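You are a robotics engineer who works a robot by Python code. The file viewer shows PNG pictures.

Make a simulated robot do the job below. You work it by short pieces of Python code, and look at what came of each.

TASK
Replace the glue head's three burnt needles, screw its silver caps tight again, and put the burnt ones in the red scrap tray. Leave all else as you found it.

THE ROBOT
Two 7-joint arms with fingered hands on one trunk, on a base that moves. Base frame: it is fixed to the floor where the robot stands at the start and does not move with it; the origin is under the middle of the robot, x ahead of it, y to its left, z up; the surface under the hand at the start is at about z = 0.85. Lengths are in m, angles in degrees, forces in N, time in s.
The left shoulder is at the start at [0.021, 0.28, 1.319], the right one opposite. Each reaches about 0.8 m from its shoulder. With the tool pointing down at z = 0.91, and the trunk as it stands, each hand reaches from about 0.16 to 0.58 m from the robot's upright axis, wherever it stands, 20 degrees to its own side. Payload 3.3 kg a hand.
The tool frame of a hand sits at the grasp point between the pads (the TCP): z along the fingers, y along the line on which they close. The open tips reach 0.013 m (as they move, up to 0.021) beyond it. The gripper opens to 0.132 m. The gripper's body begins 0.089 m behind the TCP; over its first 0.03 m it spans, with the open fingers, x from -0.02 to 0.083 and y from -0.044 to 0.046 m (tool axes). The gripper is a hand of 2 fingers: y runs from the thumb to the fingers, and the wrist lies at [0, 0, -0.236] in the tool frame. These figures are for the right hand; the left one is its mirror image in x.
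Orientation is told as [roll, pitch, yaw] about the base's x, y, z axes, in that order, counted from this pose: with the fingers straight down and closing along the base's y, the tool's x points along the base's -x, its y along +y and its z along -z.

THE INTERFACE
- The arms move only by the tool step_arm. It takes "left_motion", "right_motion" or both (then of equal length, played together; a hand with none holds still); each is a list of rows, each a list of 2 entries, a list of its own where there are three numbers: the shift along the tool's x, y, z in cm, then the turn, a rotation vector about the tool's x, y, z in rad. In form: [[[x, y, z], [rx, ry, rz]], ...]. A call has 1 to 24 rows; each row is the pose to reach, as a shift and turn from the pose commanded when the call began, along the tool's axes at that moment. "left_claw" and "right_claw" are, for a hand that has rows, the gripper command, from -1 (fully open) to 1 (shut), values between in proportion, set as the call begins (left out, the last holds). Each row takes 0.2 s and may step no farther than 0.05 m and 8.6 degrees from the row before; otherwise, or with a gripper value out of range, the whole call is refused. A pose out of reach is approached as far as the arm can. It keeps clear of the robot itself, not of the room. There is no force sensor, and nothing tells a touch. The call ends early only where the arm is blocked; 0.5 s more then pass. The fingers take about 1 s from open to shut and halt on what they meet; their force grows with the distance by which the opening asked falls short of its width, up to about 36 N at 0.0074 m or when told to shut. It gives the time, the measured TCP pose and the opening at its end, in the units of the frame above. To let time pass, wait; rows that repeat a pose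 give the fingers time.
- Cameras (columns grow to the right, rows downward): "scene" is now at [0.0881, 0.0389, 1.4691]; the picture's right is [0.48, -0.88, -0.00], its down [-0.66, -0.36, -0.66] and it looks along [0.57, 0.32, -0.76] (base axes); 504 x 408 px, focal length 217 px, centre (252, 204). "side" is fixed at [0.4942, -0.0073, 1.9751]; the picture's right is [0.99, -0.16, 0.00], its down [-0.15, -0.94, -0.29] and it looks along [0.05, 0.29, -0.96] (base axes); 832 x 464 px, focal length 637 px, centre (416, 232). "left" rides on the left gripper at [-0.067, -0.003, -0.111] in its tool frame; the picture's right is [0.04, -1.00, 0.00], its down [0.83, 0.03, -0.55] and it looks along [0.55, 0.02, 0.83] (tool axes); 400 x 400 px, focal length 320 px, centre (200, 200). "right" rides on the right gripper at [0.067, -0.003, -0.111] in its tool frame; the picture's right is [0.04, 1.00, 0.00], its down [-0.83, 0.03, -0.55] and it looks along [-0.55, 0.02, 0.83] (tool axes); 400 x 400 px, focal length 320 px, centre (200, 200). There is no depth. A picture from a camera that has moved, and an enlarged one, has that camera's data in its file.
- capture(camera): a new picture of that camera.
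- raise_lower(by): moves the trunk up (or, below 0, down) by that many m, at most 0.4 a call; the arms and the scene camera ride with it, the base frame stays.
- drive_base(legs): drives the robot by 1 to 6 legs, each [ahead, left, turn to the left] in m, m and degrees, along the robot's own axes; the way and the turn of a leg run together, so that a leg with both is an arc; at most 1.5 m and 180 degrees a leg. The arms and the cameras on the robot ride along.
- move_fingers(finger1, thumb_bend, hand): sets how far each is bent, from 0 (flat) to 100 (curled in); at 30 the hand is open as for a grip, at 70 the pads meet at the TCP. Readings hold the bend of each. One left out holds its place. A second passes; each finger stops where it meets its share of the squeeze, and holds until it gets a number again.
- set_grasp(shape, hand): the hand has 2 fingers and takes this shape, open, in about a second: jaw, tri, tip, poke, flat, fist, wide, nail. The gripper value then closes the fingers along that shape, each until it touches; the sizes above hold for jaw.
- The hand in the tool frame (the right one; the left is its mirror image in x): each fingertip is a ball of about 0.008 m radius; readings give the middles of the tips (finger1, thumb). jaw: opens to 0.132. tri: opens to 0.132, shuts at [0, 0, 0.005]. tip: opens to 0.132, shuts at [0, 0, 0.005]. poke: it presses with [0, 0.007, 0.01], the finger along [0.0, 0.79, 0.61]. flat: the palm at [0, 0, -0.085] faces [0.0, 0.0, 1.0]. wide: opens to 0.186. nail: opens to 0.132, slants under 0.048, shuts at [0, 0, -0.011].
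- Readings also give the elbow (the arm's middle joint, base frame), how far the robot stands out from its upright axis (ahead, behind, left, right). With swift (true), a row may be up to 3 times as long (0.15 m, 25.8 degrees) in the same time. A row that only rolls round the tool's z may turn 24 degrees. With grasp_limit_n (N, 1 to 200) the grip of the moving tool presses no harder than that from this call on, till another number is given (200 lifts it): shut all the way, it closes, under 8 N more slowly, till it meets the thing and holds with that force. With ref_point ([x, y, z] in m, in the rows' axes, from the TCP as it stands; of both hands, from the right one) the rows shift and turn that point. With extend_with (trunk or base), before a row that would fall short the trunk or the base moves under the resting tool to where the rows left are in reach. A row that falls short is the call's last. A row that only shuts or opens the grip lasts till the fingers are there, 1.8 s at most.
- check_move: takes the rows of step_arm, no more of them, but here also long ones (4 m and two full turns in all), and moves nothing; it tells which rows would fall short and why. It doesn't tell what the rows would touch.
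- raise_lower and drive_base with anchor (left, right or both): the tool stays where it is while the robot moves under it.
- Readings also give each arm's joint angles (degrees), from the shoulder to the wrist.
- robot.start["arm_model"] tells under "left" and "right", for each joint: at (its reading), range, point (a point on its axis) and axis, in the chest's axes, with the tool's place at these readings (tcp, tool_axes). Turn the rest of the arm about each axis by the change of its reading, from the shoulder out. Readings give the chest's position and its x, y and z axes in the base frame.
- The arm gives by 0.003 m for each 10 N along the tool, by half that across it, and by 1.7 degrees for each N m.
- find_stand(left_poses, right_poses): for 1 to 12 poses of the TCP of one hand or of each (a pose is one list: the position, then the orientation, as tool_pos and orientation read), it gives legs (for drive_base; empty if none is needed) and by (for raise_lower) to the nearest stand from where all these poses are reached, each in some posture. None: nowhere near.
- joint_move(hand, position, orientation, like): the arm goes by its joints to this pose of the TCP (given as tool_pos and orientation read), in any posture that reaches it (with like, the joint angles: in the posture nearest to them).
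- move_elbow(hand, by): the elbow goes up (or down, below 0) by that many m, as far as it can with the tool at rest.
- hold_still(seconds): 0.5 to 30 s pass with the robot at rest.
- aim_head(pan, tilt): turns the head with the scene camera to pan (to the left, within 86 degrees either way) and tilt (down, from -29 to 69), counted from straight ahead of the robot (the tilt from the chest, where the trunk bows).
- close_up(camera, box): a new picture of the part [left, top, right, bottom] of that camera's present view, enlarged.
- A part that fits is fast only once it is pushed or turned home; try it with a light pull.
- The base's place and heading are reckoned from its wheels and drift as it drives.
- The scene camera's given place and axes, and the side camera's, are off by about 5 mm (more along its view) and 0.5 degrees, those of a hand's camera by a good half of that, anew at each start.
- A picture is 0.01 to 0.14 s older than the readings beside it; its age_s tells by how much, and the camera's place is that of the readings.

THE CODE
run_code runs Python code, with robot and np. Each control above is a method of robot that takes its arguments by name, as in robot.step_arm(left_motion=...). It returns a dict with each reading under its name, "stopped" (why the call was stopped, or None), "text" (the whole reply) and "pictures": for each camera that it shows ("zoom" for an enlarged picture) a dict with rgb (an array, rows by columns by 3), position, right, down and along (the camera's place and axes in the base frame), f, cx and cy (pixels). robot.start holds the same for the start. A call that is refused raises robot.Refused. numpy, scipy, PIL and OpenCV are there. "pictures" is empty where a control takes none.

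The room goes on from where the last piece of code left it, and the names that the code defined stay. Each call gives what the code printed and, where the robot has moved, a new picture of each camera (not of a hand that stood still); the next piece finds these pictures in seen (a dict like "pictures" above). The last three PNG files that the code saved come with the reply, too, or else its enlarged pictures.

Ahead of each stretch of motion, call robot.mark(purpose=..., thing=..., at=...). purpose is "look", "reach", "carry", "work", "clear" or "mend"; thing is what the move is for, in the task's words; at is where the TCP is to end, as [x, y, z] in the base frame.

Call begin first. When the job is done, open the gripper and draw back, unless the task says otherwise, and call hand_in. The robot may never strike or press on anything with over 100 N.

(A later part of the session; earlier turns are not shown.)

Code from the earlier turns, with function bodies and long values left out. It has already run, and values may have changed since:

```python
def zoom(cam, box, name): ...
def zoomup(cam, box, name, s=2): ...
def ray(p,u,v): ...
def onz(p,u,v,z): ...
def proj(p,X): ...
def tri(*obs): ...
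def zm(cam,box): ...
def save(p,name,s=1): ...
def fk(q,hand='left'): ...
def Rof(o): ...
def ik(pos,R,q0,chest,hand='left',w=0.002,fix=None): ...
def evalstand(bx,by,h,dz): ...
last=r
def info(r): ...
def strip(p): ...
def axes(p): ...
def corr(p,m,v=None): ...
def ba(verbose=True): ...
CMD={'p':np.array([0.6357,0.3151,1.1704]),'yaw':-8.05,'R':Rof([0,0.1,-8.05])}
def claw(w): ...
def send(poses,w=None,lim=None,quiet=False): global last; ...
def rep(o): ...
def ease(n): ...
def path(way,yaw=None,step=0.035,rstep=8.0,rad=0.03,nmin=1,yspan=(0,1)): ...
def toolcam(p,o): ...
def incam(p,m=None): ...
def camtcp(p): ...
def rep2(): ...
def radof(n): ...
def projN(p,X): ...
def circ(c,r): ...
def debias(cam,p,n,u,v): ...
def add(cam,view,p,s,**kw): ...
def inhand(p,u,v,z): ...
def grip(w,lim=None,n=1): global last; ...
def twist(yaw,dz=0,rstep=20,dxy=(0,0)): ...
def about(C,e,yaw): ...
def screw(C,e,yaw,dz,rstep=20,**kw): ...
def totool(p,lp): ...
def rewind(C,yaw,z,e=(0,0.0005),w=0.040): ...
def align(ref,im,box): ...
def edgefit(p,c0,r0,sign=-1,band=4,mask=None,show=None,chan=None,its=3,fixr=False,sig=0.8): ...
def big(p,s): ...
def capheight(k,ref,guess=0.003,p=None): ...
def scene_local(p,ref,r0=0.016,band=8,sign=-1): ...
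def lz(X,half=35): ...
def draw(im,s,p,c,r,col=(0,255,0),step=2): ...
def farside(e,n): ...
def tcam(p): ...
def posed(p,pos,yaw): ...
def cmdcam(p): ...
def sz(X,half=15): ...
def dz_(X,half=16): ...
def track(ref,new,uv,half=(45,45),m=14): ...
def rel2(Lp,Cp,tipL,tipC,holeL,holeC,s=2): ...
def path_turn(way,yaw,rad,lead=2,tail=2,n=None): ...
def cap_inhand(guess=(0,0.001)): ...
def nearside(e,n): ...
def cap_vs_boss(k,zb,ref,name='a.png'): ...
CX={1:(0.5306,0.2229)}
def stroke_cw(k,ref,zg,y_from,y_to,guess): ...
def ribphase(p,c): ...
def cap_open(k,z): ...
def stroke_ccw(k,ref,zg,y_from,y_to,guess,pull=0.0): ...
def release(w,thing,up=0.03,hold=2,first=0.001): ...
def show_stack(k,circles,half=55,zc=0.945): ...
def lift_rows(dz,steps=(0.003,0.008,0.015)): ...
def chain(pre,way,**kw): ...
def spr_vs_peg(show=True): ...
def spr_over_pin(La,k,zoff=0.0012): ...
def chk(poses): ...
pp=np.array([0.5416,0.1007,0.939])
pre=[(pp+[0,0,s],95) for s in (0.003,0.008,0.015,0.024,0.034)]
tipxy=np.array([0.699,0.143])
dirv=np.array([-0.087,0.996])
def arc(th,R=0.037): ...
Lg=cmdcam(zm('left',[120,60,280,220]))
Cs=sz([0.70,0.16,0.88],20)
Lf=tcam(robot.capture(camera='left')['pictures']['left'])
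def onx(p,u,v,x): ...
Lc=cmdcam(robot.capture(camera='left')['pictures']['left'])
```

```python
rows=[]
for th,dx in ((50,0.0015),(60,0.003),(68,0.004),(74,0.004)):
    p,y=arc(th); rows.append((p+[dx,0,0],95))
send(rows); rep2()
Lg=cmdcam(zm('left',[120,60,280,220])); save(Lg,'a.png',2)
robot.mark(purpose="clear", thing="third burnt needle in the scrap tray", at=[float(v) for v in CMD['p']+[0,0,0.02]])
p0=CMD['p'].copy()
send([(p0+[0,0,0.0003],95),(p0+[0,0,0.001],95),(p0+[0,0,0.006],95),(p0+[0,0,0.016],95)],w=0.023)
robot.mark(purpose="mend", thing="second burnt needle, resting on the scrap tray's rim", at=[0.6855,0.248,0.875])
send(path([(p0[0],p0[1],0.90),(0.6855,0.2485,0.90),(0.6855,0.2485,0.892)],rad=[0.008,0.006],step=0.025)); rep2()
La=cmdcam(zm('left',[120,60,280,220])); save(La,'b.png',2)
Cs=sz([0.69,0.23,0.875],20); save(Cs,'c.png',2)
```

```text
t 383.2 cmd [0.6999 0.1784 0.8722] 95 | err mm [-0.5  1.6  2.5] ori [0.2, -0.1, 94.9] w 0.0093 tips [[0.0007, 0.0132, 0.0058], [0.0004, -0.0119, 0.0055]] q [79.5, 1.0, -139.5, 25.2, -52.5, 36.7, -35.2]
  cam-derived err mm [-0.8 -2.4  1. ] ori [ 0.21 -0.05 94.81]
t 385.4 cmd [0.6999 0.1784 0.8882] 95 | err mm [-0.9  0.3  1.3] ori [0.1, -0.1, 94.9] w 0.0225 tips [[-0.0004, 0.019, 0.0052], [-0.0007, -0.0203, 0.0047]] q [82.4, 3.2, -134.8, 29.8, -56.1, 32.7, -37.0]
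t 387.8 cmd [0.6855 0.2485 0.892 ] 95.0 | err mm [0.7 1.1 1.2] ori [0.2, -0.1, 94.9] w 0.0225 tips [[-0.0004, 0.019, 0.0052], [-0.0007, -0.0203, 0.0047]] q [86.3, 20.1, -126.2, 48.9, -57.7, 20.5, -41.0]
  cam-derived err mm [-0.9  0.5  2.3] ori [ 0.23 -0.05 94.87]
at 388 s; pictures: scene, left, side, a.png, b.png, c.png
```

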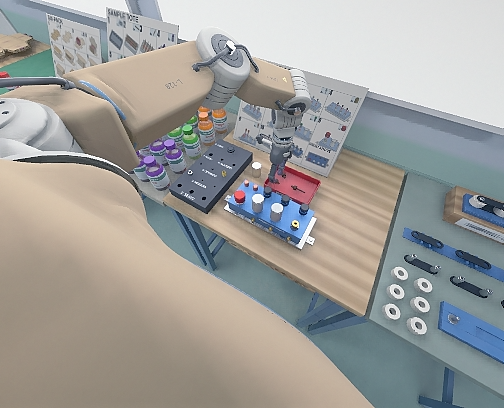

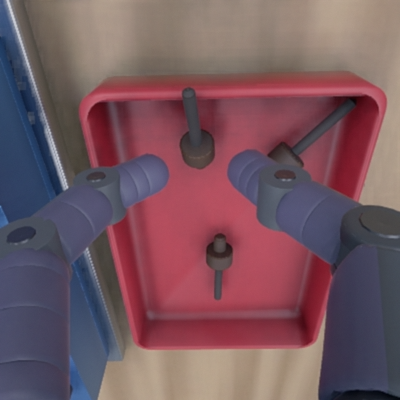

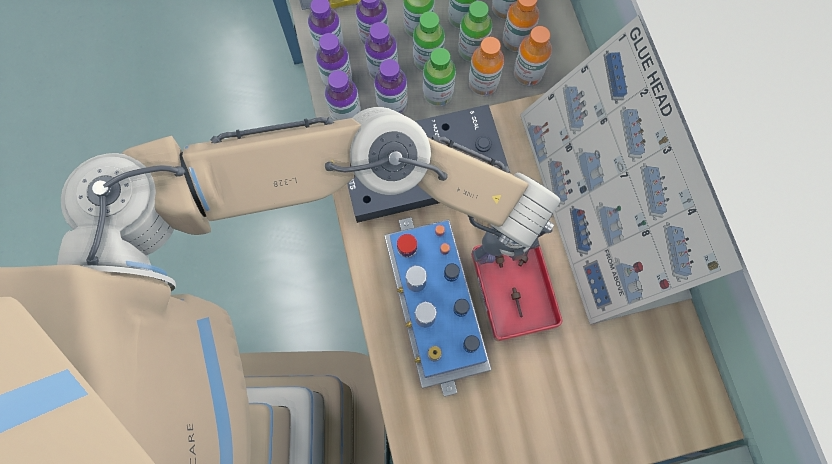

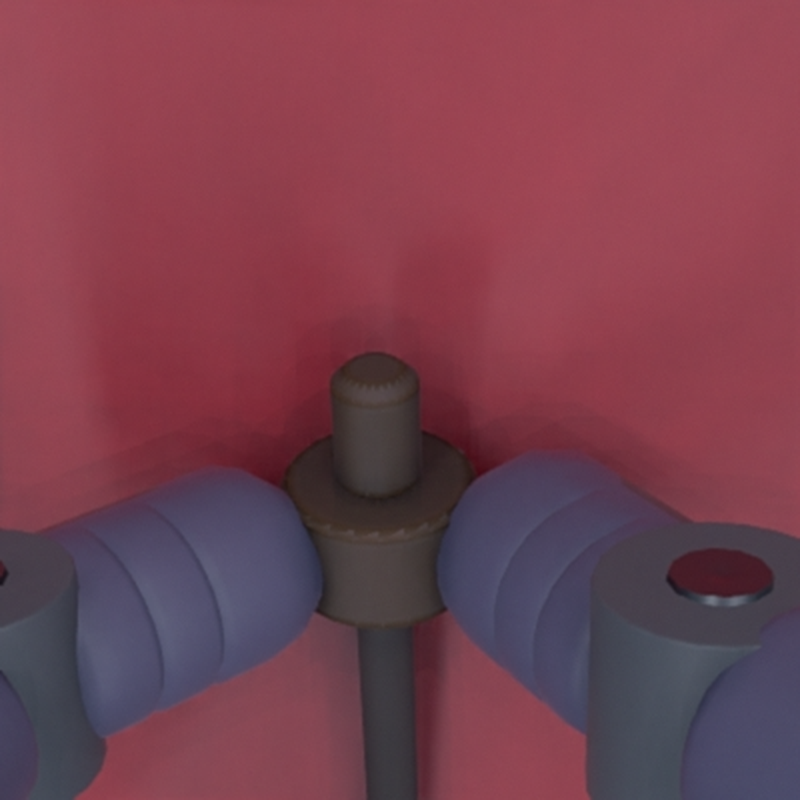

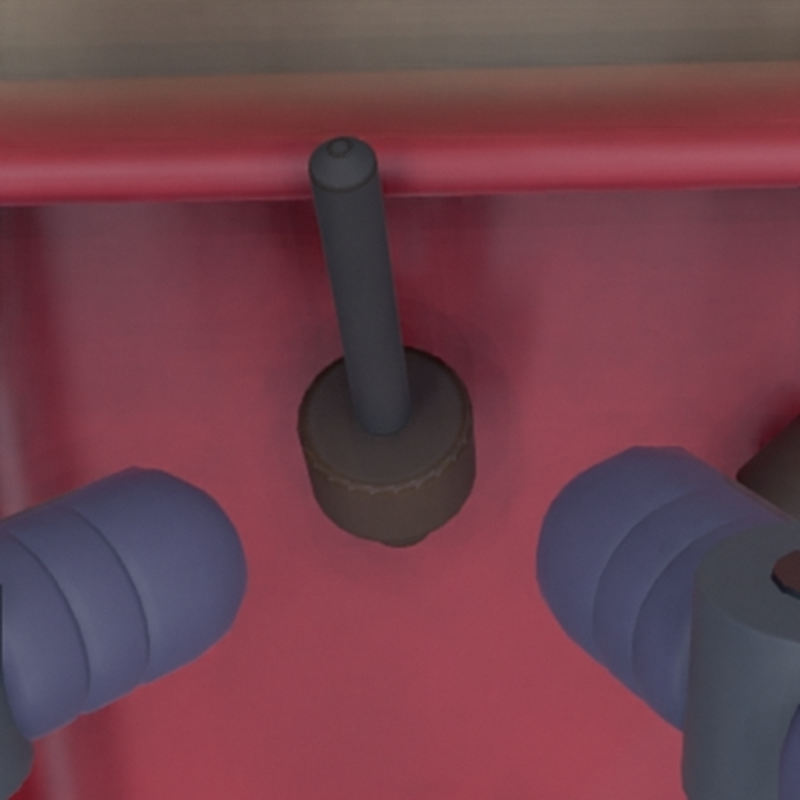

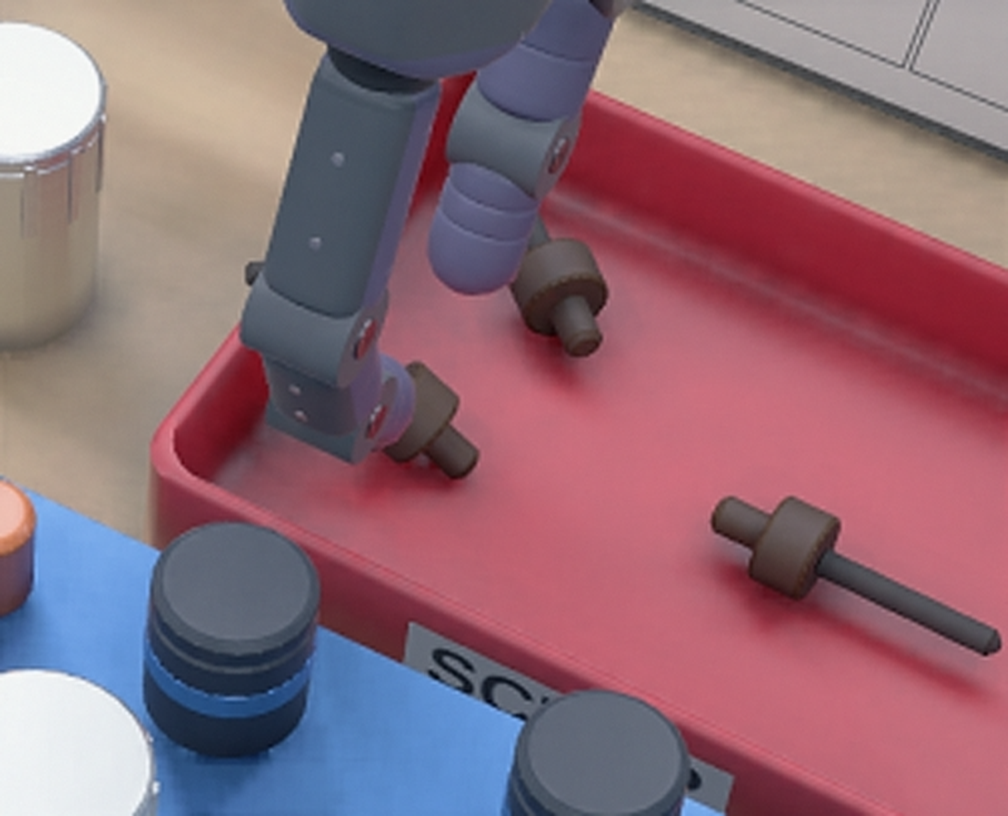

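```python
X,e=tri((La,388/2,445/2),(Cs,416/2,412/2)); print(X,e)
X2,e2=tri((La,338/2,147/2),(Cs,248/2,272/2)); print(X2,e2)
for z in (0.866,0.868,0.870): print(z,onz(La,388/2,445/2,z))
Lc=cmdcam(robot.capture(camera='left')['pictures']['left'])
for n,(u,v) in dict(rimN_in=(88,120),rimN_in2=(97,165),rimL_in=(200,99),n3col=(219,256),n3pin=(221,238)).items(): print(n,onz(Lc,u,v,0.883-0.0015 if 'rim' in n else 0.864))
```

```text
[0.686  0.2477 0.8654] [5.449897024092827e-05, 5.449897024106639e-05]
[0.6807 0.2803 0.8855] [0.0007121541623039215, 0.0007121541623040158]
0.866 [0.686 0.248 0.866]
0.868 [0.686  0.2489 0.868 ]
0.87 [0.6859 0.2498 0.87  ]
rimN_in [0.6429 0.2653 0.8815]
rimN_in2 [0.6438 0.2458 0.8815]
rimL_in [0.6858 0.2754 0.8815]
n3col [0.7015 0.1795 0.864 ]
n3pin [0.7015 0.1933 0.864 ]
at 388 s; pictures: none, as the robot has not moved
```

```python
pp=np.array([0.6868,0.2478,0.8716])
send(path([pp],step=0.008)); 
grip(0,lim=10)
Lg=cmdcam(zm('left',[120,60,280,220])); save(Lg,'a.png',2)
assert 0.008<last['left_width']<0.017
send([((0.6869,0.246,0.8735),95),((0.6872,0.240,0.874),95),((0.6877,0.232,0.874),95),((0.6882,0.226,0.873),95),((0.6884,0.223,0.8712),95)]); rep2()
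Lg=cmdcam(zm('left',[120,60,280,220])); save(Lg,'b.png',2)
Cs=sz([0.69,0.23,0.875],20); save(Cs,'c.png',2)
```

```text
t 389.0 cmd [0.6868 0.2478 0.8716] 95.0 | err mm [ 0.6 -1.   3. ] ori [0.2, -0.1, 94.9] w 0.0225 tips [[-0.0004, 0.019, 0.0052], [-0.0007, -0.0203, 0.0047]] q [82.9, 17.2, -127.7, 43.0, -55.5, 22.4, -41.9]
t 390.2 cmd [0.6868 0.2478 0.8716] 95.0 | err mm [ 0.7 -0.7  3. ] ori [0.2, -0.1, 94.9] w 0.0113 tips [[-0.0001, 0.0125, 0.0051], [-0.0002, -0.0133, 0.0035]] q [82.9, 17.3, -127.6, 43.1, -55.5, 22.3, -41.9]
t 392.9 cmd [0.6884 0.223  0.8712] 95 | err mm [-1.2 -0.9  2.7] ori [0.1, -0.1, 94.9] w 0.0115 tips [[-0.0001, 0.0125, 0.0051], [-0.0002, -0.0133, 0.0035]] q [82.4, 13.6, -127.5, 41.0, -56.2, 22.7, -40.2]
  cam-derived err mm [-2.6 -1.7 -0.1] ori [ 0.2  -0.07 94.88]
at 394 s; pictures: scene, left, side, a.png, b.png, c.png
```

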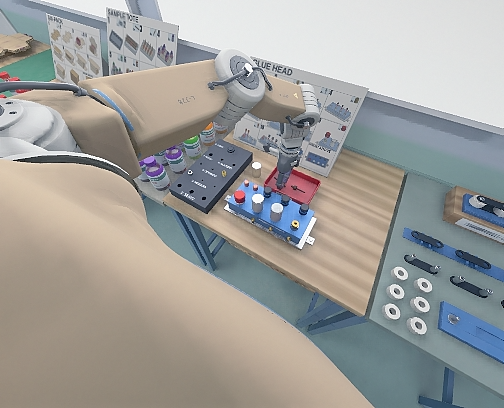

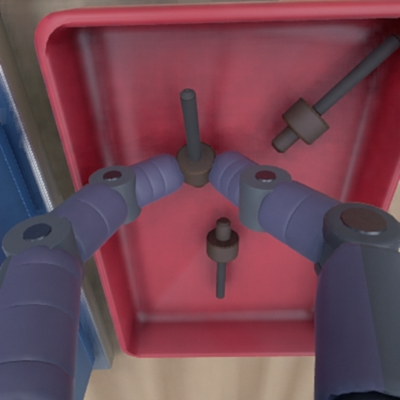

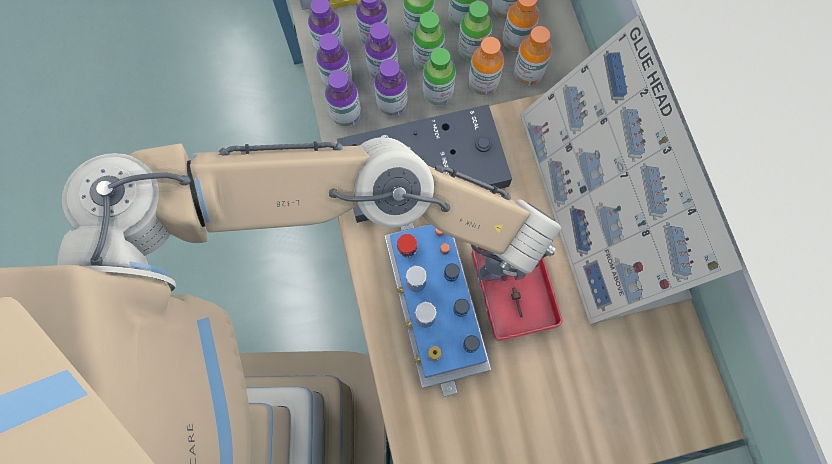

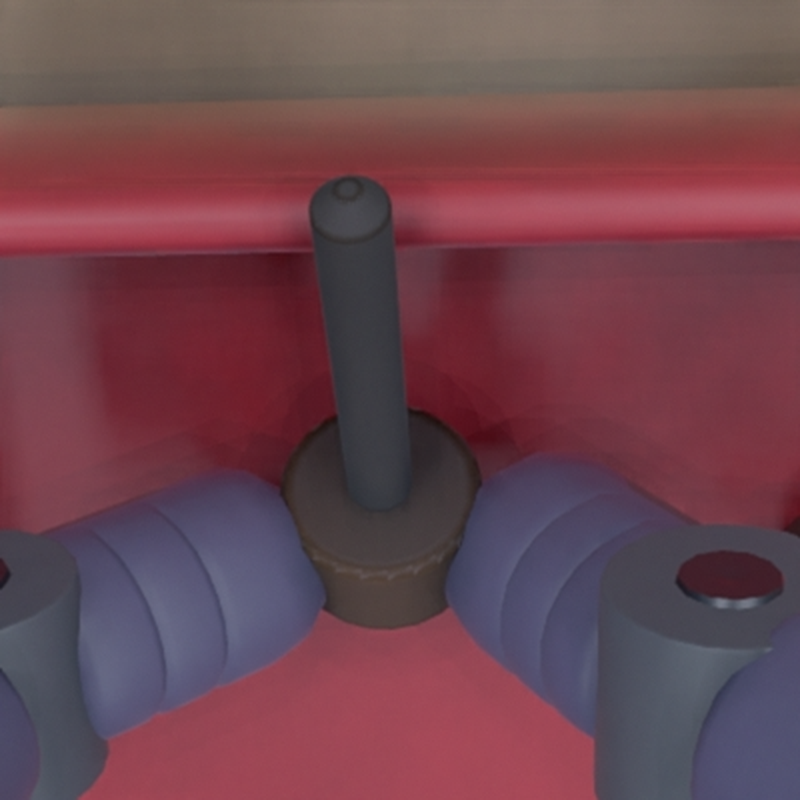

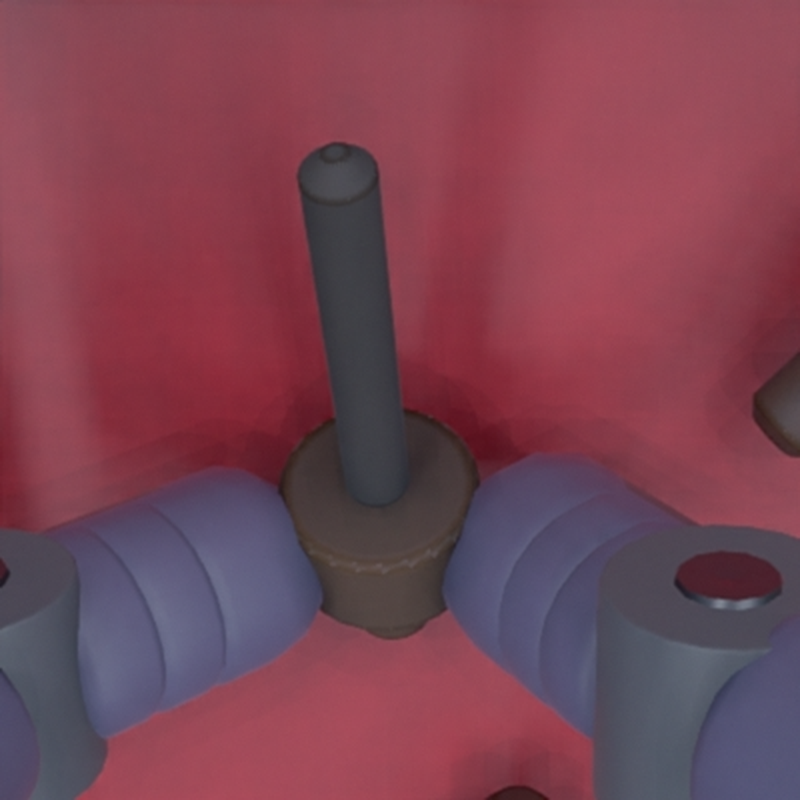

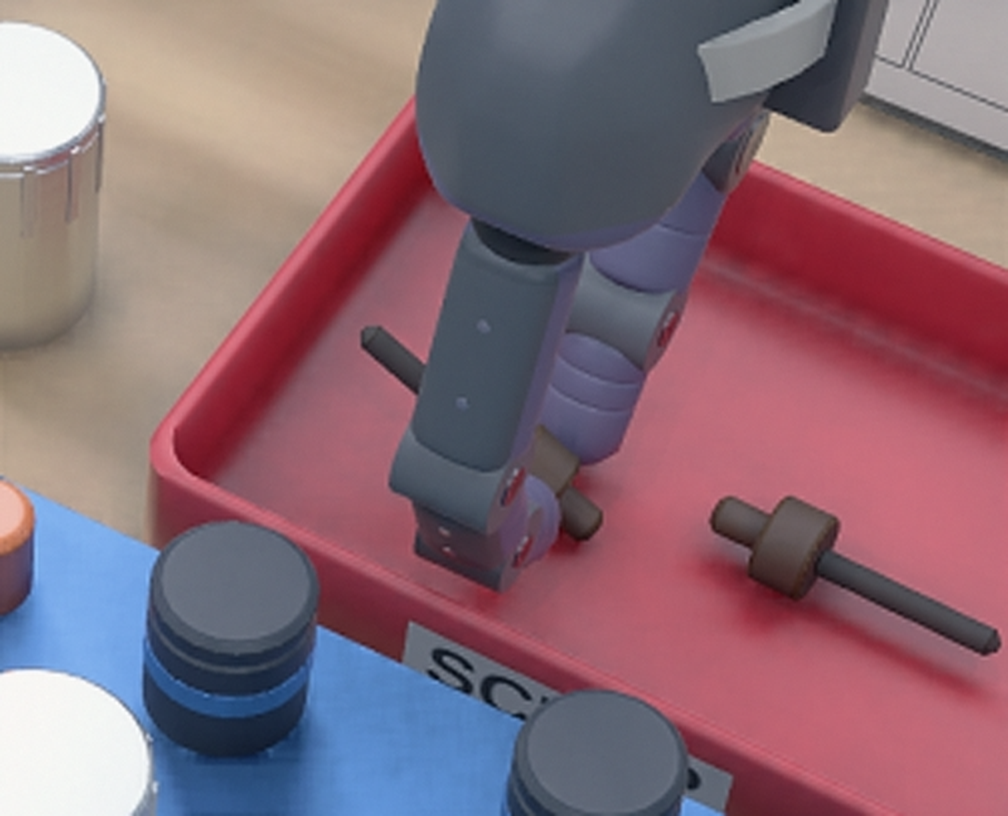

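```python
robot.mark(purpose="clear", thing="second burnt needle in the scrap tray", at=[float(v) for v in CMD['p']+[0,0,0.02]])
p0=CMD['p'].copy()
send([(p0+[0.0003,0,0.0003],95),(p0+[0.0006,0,0.001],95),(p0+[0.001,0,0.006],95),(p0+[0.001,0,0.018],95)],w=0.022)
Cs=sz([0.70,0.21,0.865],24); save(Cs,'c.png',2)
S=dz_([0.5157,0.4988,0.90],16); c,r_,n=edgefit(S,[0.5157,0.4988,0.9015],0.0075,band=20,its=5); print('side: n1 collar',c,r_,n)
robot.mark(purpose="reach", thing="third new needle", at=[0.517,0.500,0.902])
send(path([(p0[0],p0[1],0.972),(0.517,0.4998,0.972),(0.517,0.4998,0.9035)],rad=[0.045,0.035]),w=0.028); rep2()
La=lz([0.517,0.4998,0.90],45); im=big(La,2); draw(im,2,La,[*CMD['p'][:2],0.9012],0.0075); draw(im,2,La,[*CMD['p'][:2],0.891],0.0075); save(im,'a.png')
```

```text
t 395.6 cmd [0.6894 0.223  0.8892] 95 | err mm [-0.9  0.3  2.3] ori [0.1, -0.1, 94.9] w 0.0219 tips [[-0.0007, 0.0187, 0.0046], [0.0004, -0.0201, 0.0048]] q [85.1, 15.3, -126.1, 44.8, -58.2, 21.6, -39.8]
side: n1 collar [0.516  0.4983 0.9015] 0.007487235992148655 10
t 399.5 cmd [0.517  0.4998 0.9035] 95.0 | err mm [-2.7  1.2  0.8] ori [0.2, 0.0, 94.9] w 0.0288 tips [[-0.0009, 0.0217, 0.0049], [0.0003, -0.0224, 0.0052]] q [91.9, 77.0, -121.5, 88.5, -60.1, 1.1, -65.5]
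  cam-derived err mm [-3.9 -0.1  0.6] ori [ 0.29 -0.03 94.84]
at 399 s; pictures: scene, left, side, c.png, a.png
```

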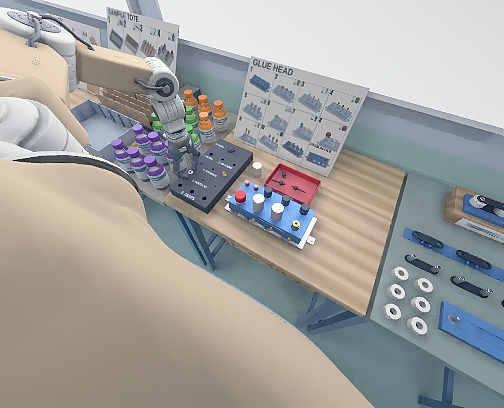

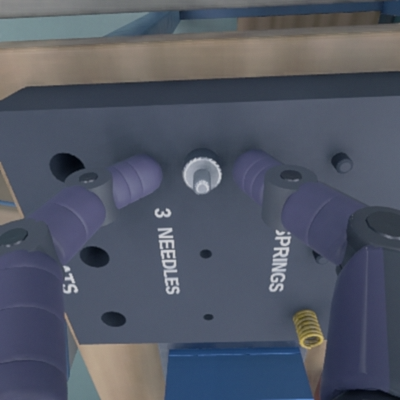

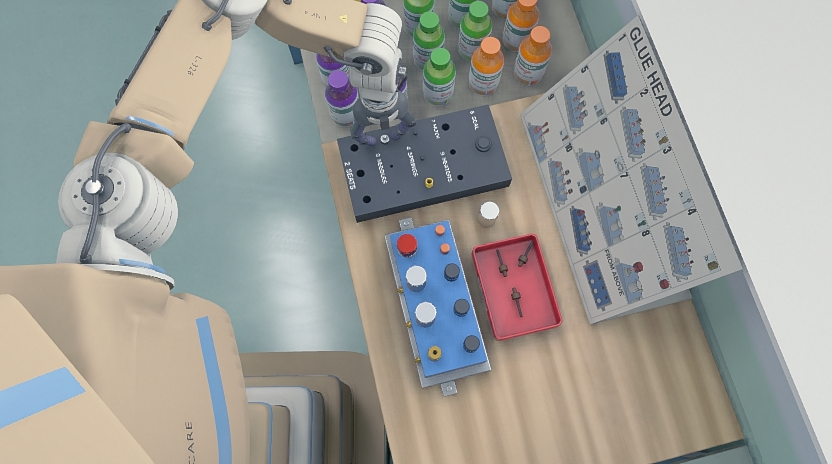

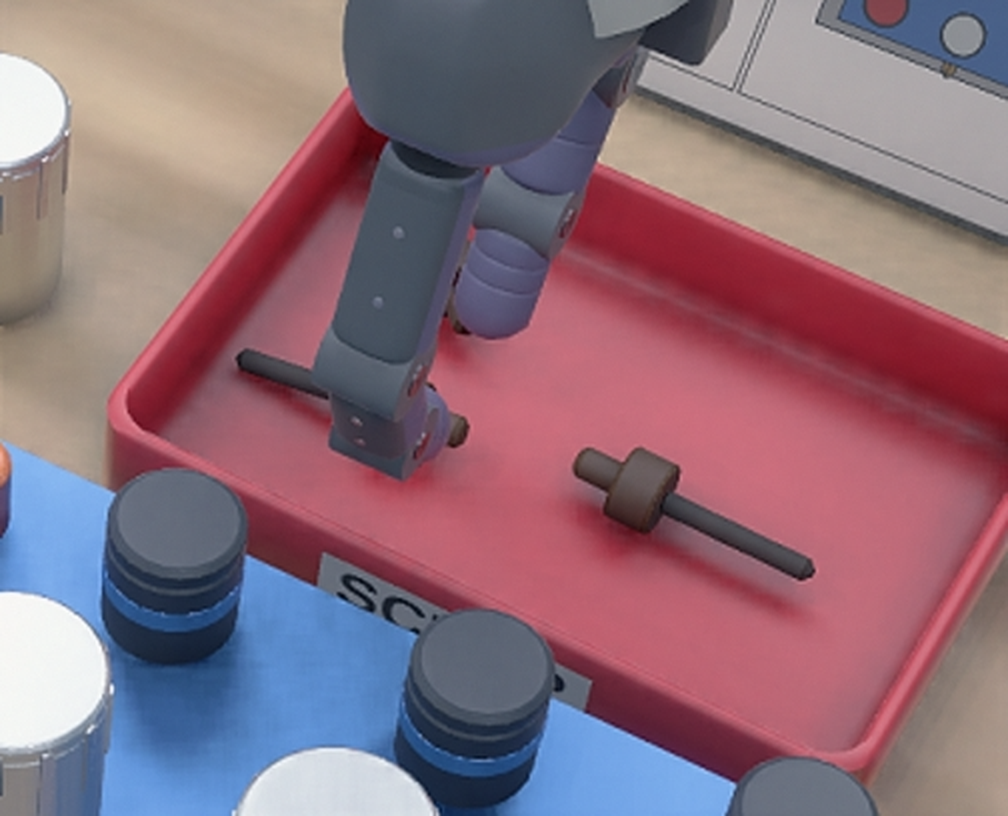

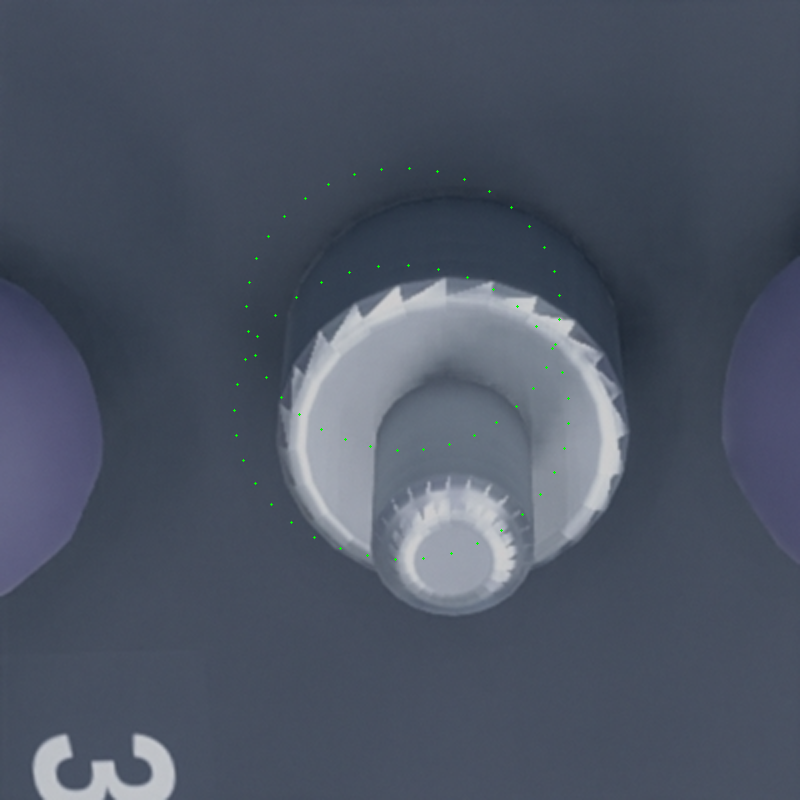

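```python
send([((0.5183,0.4988,0.902),95)]); rep2()
La=lz([0.517,0.4998,0.90],45); im=big(La,2); draw(im,2,La,[*CMD['p'][:2],0.9012],0.0075); draw(im,2,La,[*CMD['p'][:2],0.891],0.0075); save(im,'a.png')
```

```text
t 400.2 cmd [0.5183 0.4988 0.902 ] 95 | err mm [-3.4  0.4  2.6] ori [0.2, -0.1, 94.9] w 0.0279 tips [[-0.0009, 0.0217, 0.0049], [0.0003, -0.0224, 0.0052]] q [91.7, 76.5, -121.5, 88.1, -60.1, 1.2, -65.3]
  cam-derived err mm [-5.4  0.4  0.2] ori [ 0.24 -0.09 94.94]
at 400 s; pictures: scene, side, a.png
```

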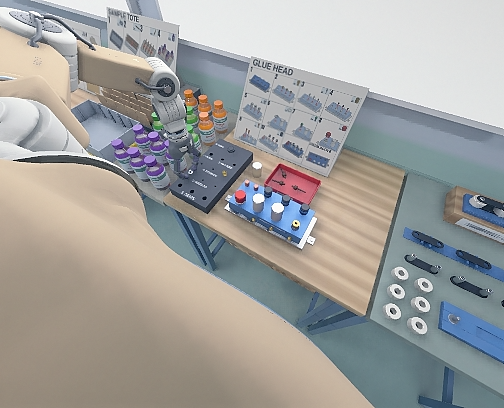

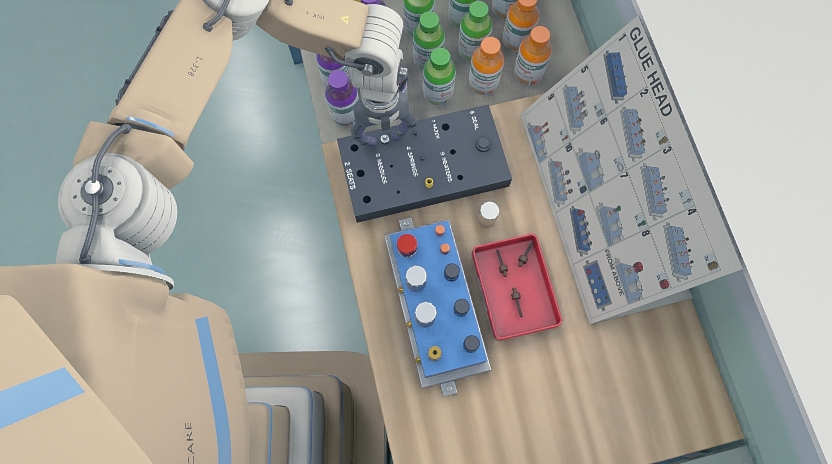

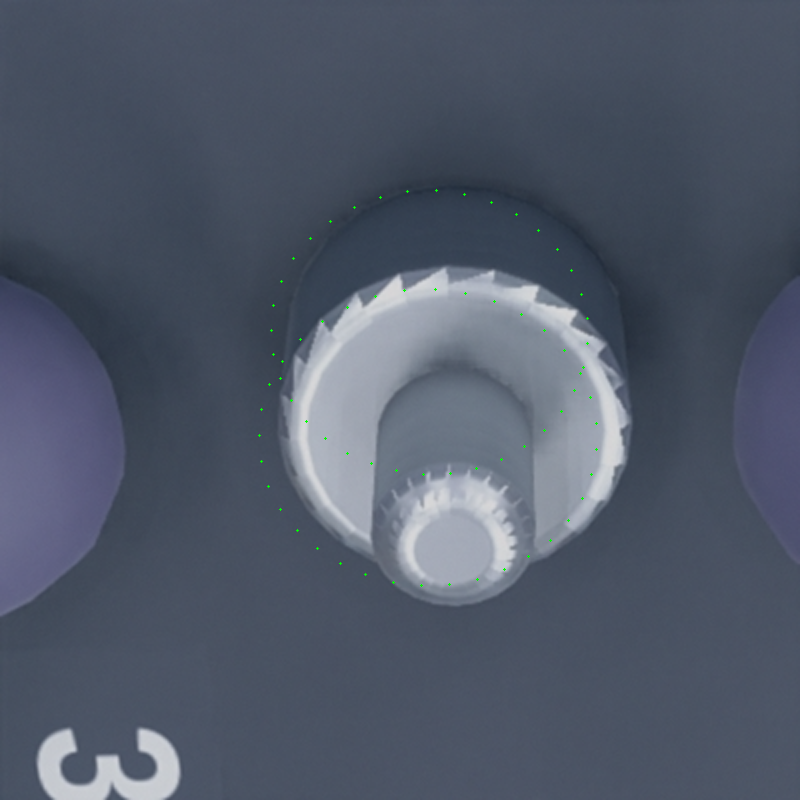

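```python
pp=np.array([0.5190,0.4989,0.902])
send([(pp,95)]*4,w=0,lim=10); rep2()
Lg=tcam(zm('left',[155,115,245,205])); save(Lg,'c.png',2)
assert 0.010<last['left_width']<0.017
robot.mark(purpose="carry", thing="third new needle into the third seat", at=[0.5413,0.1005,0.9372])
pre=[(pp+[0,0,s],95) for s in (0.003,0.008,0.015,0.024,0.034,0.046)]
send(chain(pre,[(0.519,0.4989,1.022),(0.5415,0.1012,1.022),(0.5415,0.1012,0.9745)],rad=[0.05,0.025])); rep2()
La=lz([*CX[3],0.93],35); Cs=sz([*CX[3],0.93],15); Cs['posed']=True
save(La,'a.png',2); save(Cs,'b.png',2)
```

```text
t 401.5 cmd [0.519  0.4989 0.902 ] 95 | err mm [-0.8  0.1  2.3] ori [0.0, 0.1, 95.0] w 0.0134 tips [[0.0001, 0.014, 0.0047], [0.0006, -0.0129, 0.0042]] q [91.6, 76.5, -121.4, 88.0, -59.8, 1.3, -65.4]
  cam-derived err mm [-2.3 -1.   0.6] ori [ 0.1   0.07 94.9 ]
t 407.3 cmd [0.5415 0.1012 0.9891] 95.0 | err mm [ 1.  -1.   2.7] ori [0.2, -0.2, 95.0] w 0.0119 tips [[0.0001, 0.014, 0.0047], [0.0002, -0.0137, 0.0041]] q [100.7, 17.8, -111.9, 102.6, -69.7, 5.6, 6.7]
t 408.0 cmd [0.5415 0.1012 0.9745] 95.0 | err mm [ 1.1 -0.2  2.5] ori [0.2, -0.3, 95.0] w 0.0119 tips [[0.0001, 0.014, 0.0047], [0.0002, -0.0137, 0.0041]] q [98.9, 17.4, -112.8, 101.2, -68.7, 4.2, 5.8]
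  cam-derived err mm [ 0.  -0.7  1.6] ori [ 0.19 -0.16 94.89]
at 408 s; pictures: scene, left, side, c.png, a.png, b.png
```

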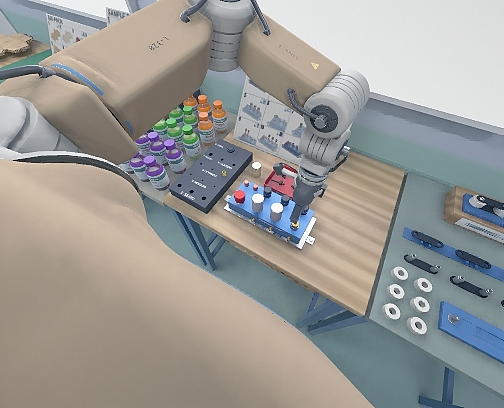

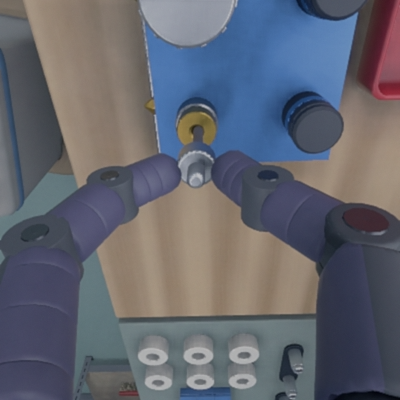

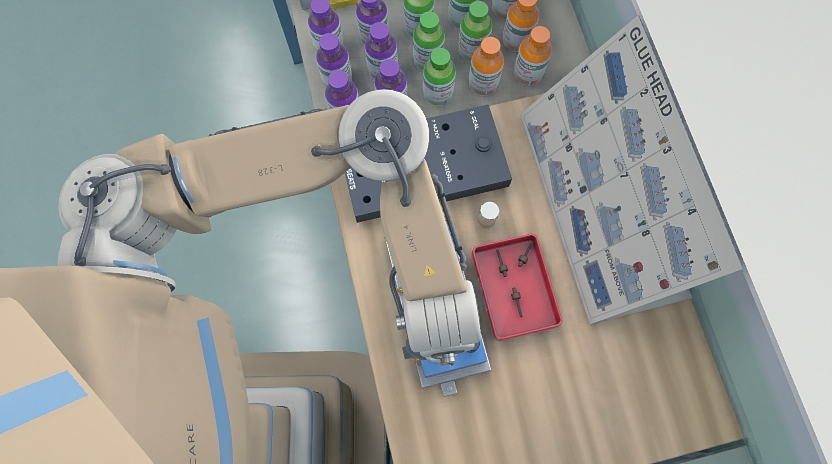

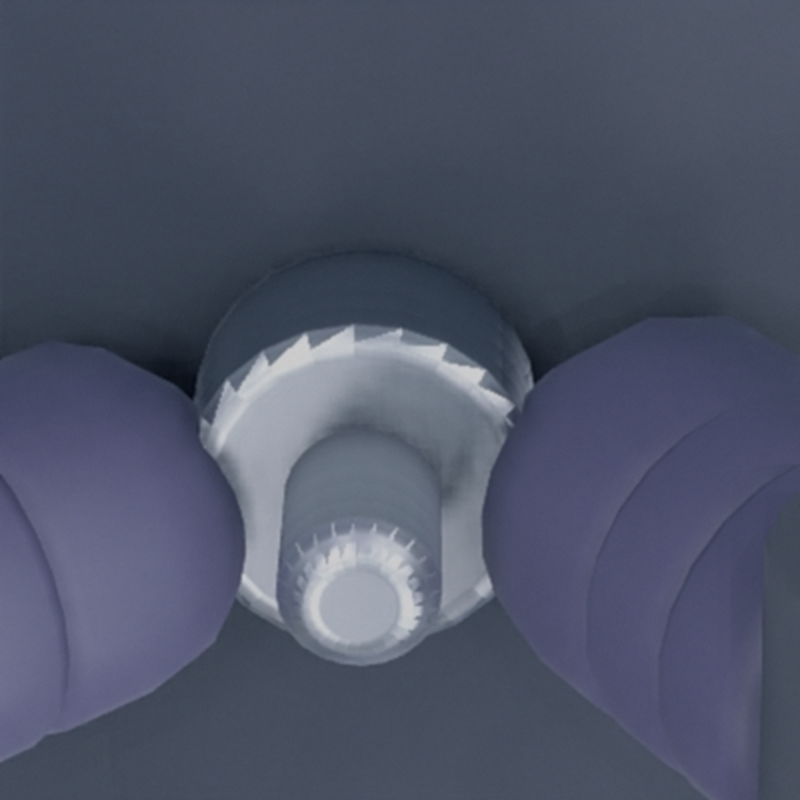

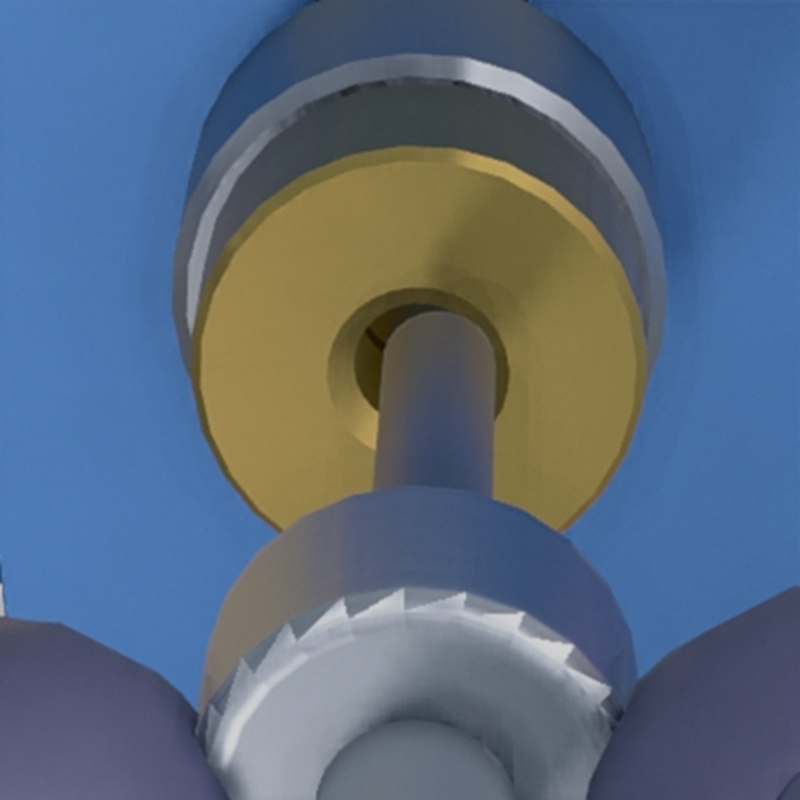

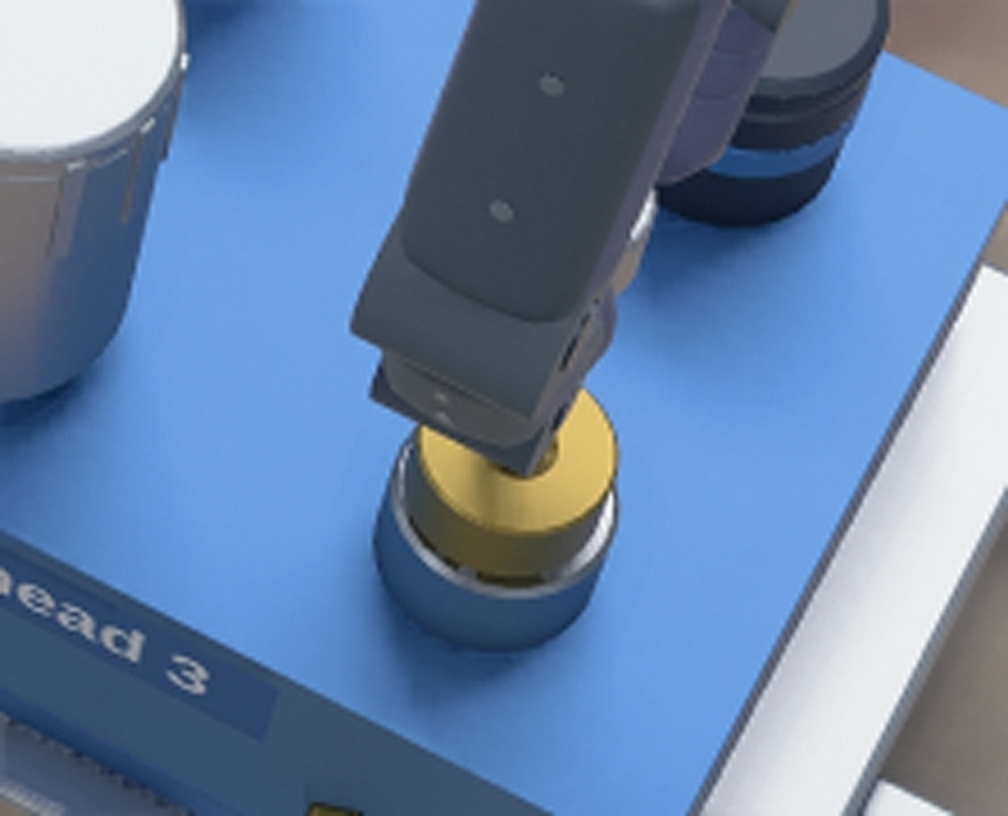

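```python
Sn=dz_([0.703,0.165,0.862],22); save(Sn,'a.png',1.5)
Cn=sz([0.703,0.165,0.862],12); save(Cn,'b.png',2)
im=big(La,2)
cs,rs,ns=edgefit(La,[*CX[3],0.9266-0.002],0.0104,sign=-1,band=20,mask=lambda e,n:n[:,1]<0.5,show=(im,2),its=4,chan=[0.5,0.5,-1])
print(cs,rs,ns); save(im,'c.png')
```

```text
[0.5415 0.0997 0.9246] 0.010430718859424457 43
at 408 s; pictures: a.png, b.png, c.png
```

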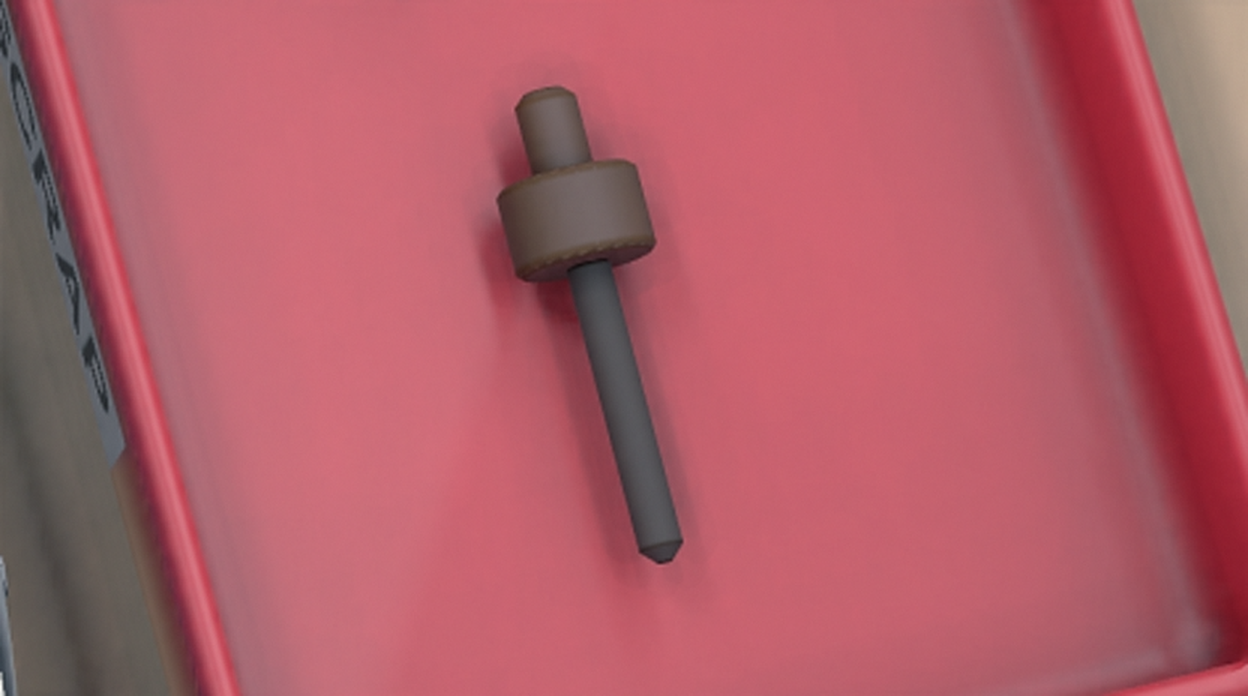

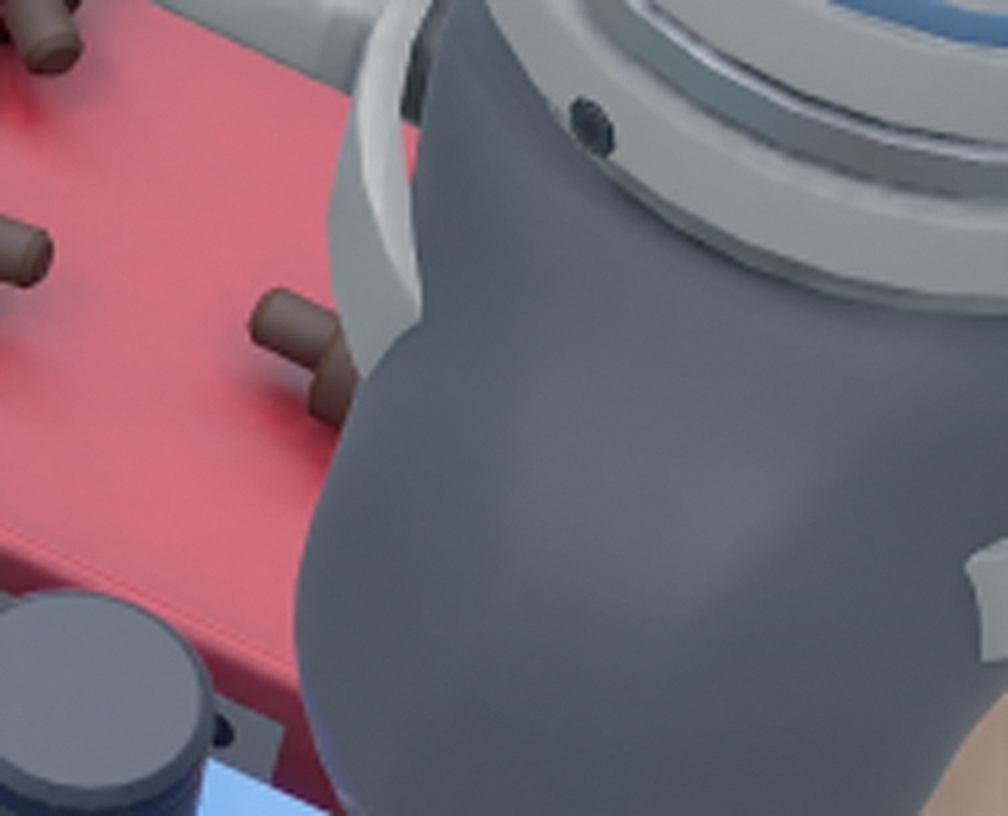

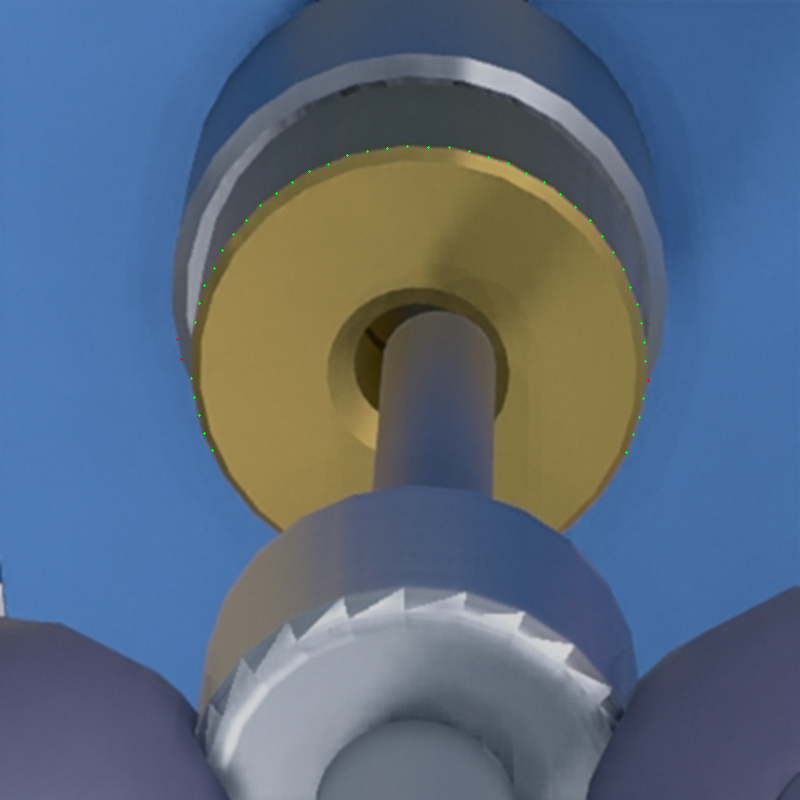

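```python
a=onz(Sn,588/1.5,262/1.5,0.8635); b=onz(Sn,661/1.5,546/1.5,0.8595); t_=onz(Sn,665/1.5,562/1.5,0.8592)
Ls=np.linalg.norm(a-b); print('collar bottom to shoulder',Ls,'to tip',np.linalg.norm(a-t_))
zc_b=CMD['p'][2]-0.0118
for zs in (zc_b-Ls-0.001,zc_b-Ls,zc_b-Ls+0.001):
    near=onz(La,439/2,311/2,zs); print('shoulder z over seat',round((zs-cs[2])*1000,1),'offset mm',np.round((near-[-0.0002,0.0025,0]-cs)[:2]*1000,2))
near=onz(La,418/2,485/2,zc_b); print('collar bottom centre',np.round((near-[-0.0006,0.0078,0]-cs)[:2]*1000,2))
```

```text
collar bottom to shoulder 0.03211636621981889 to tip 0.03391474856967178
shoulder z over seat 5.0 offset mm [0.93 2.25]
shoulder z over seat 6.0 offset mm [0.91 2.63]
shoulder z over seat 7.0 offset mm [0.9  3.01]
collar bottom centre [0.34 3.05]
at 408 s; pictures: none, as the robot has not moved
```

```python
def tip_vs_seat(k,pick=None,zoff=0.002):
    La=lz([*CX[k],0.93],35); im=big(La,2)
    cs,rs,ns=edgefit(La,[*CX[k],0.9266-zoff],0.0104,sign=-1,band=20,mask=lambda e,n:n[:,1]<0.4,show=(im,2),its=4,chan=[0.5,0.5,-1])
    print('seat',cs,rs,ns)
    zb=CMD['p'][2]-0.0118
    draw(im,2,La,[*cs[:2],max(zb-Ls,cs[2])],0.0025,col=(255,0,0)); draw(im,2,La,[*cs[:2],zb],0.0078,col=(255,0,0))
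    return La,im,cs
send([((0.541,0.0992,0.9735),95),((0.541,0.099,0.9722),95)]); rep2()
La,im,cs=tip_vs_seat(3); save(im,'a.png')
Cs=sz([*CX[3],0.93],15); save(Cs,'b.png',2)
```

```text
t 408.7 cmd [0.541  0.099  0.9722] 95 | err mm [ 1.1 -0.3  2.5] ori [0.2, -0.2, 95.0] w 0.0119 tips [[0.0001, 0.014, 0.0047], [0.0002, -0.0137, 0.0041]] q [98.4, 16.9, -112.9, 100.7, -68.5, 3.9, 5.8]
  cam-derived err mm [-1.1 -1.4  2. ] ori [ 0.31 -0.12 94.82]
seat [0.5413 0.0997 0.9246] 0.010478472642004112 40
at 409 s; pictures: scene, left, side, a.png, b.png
```

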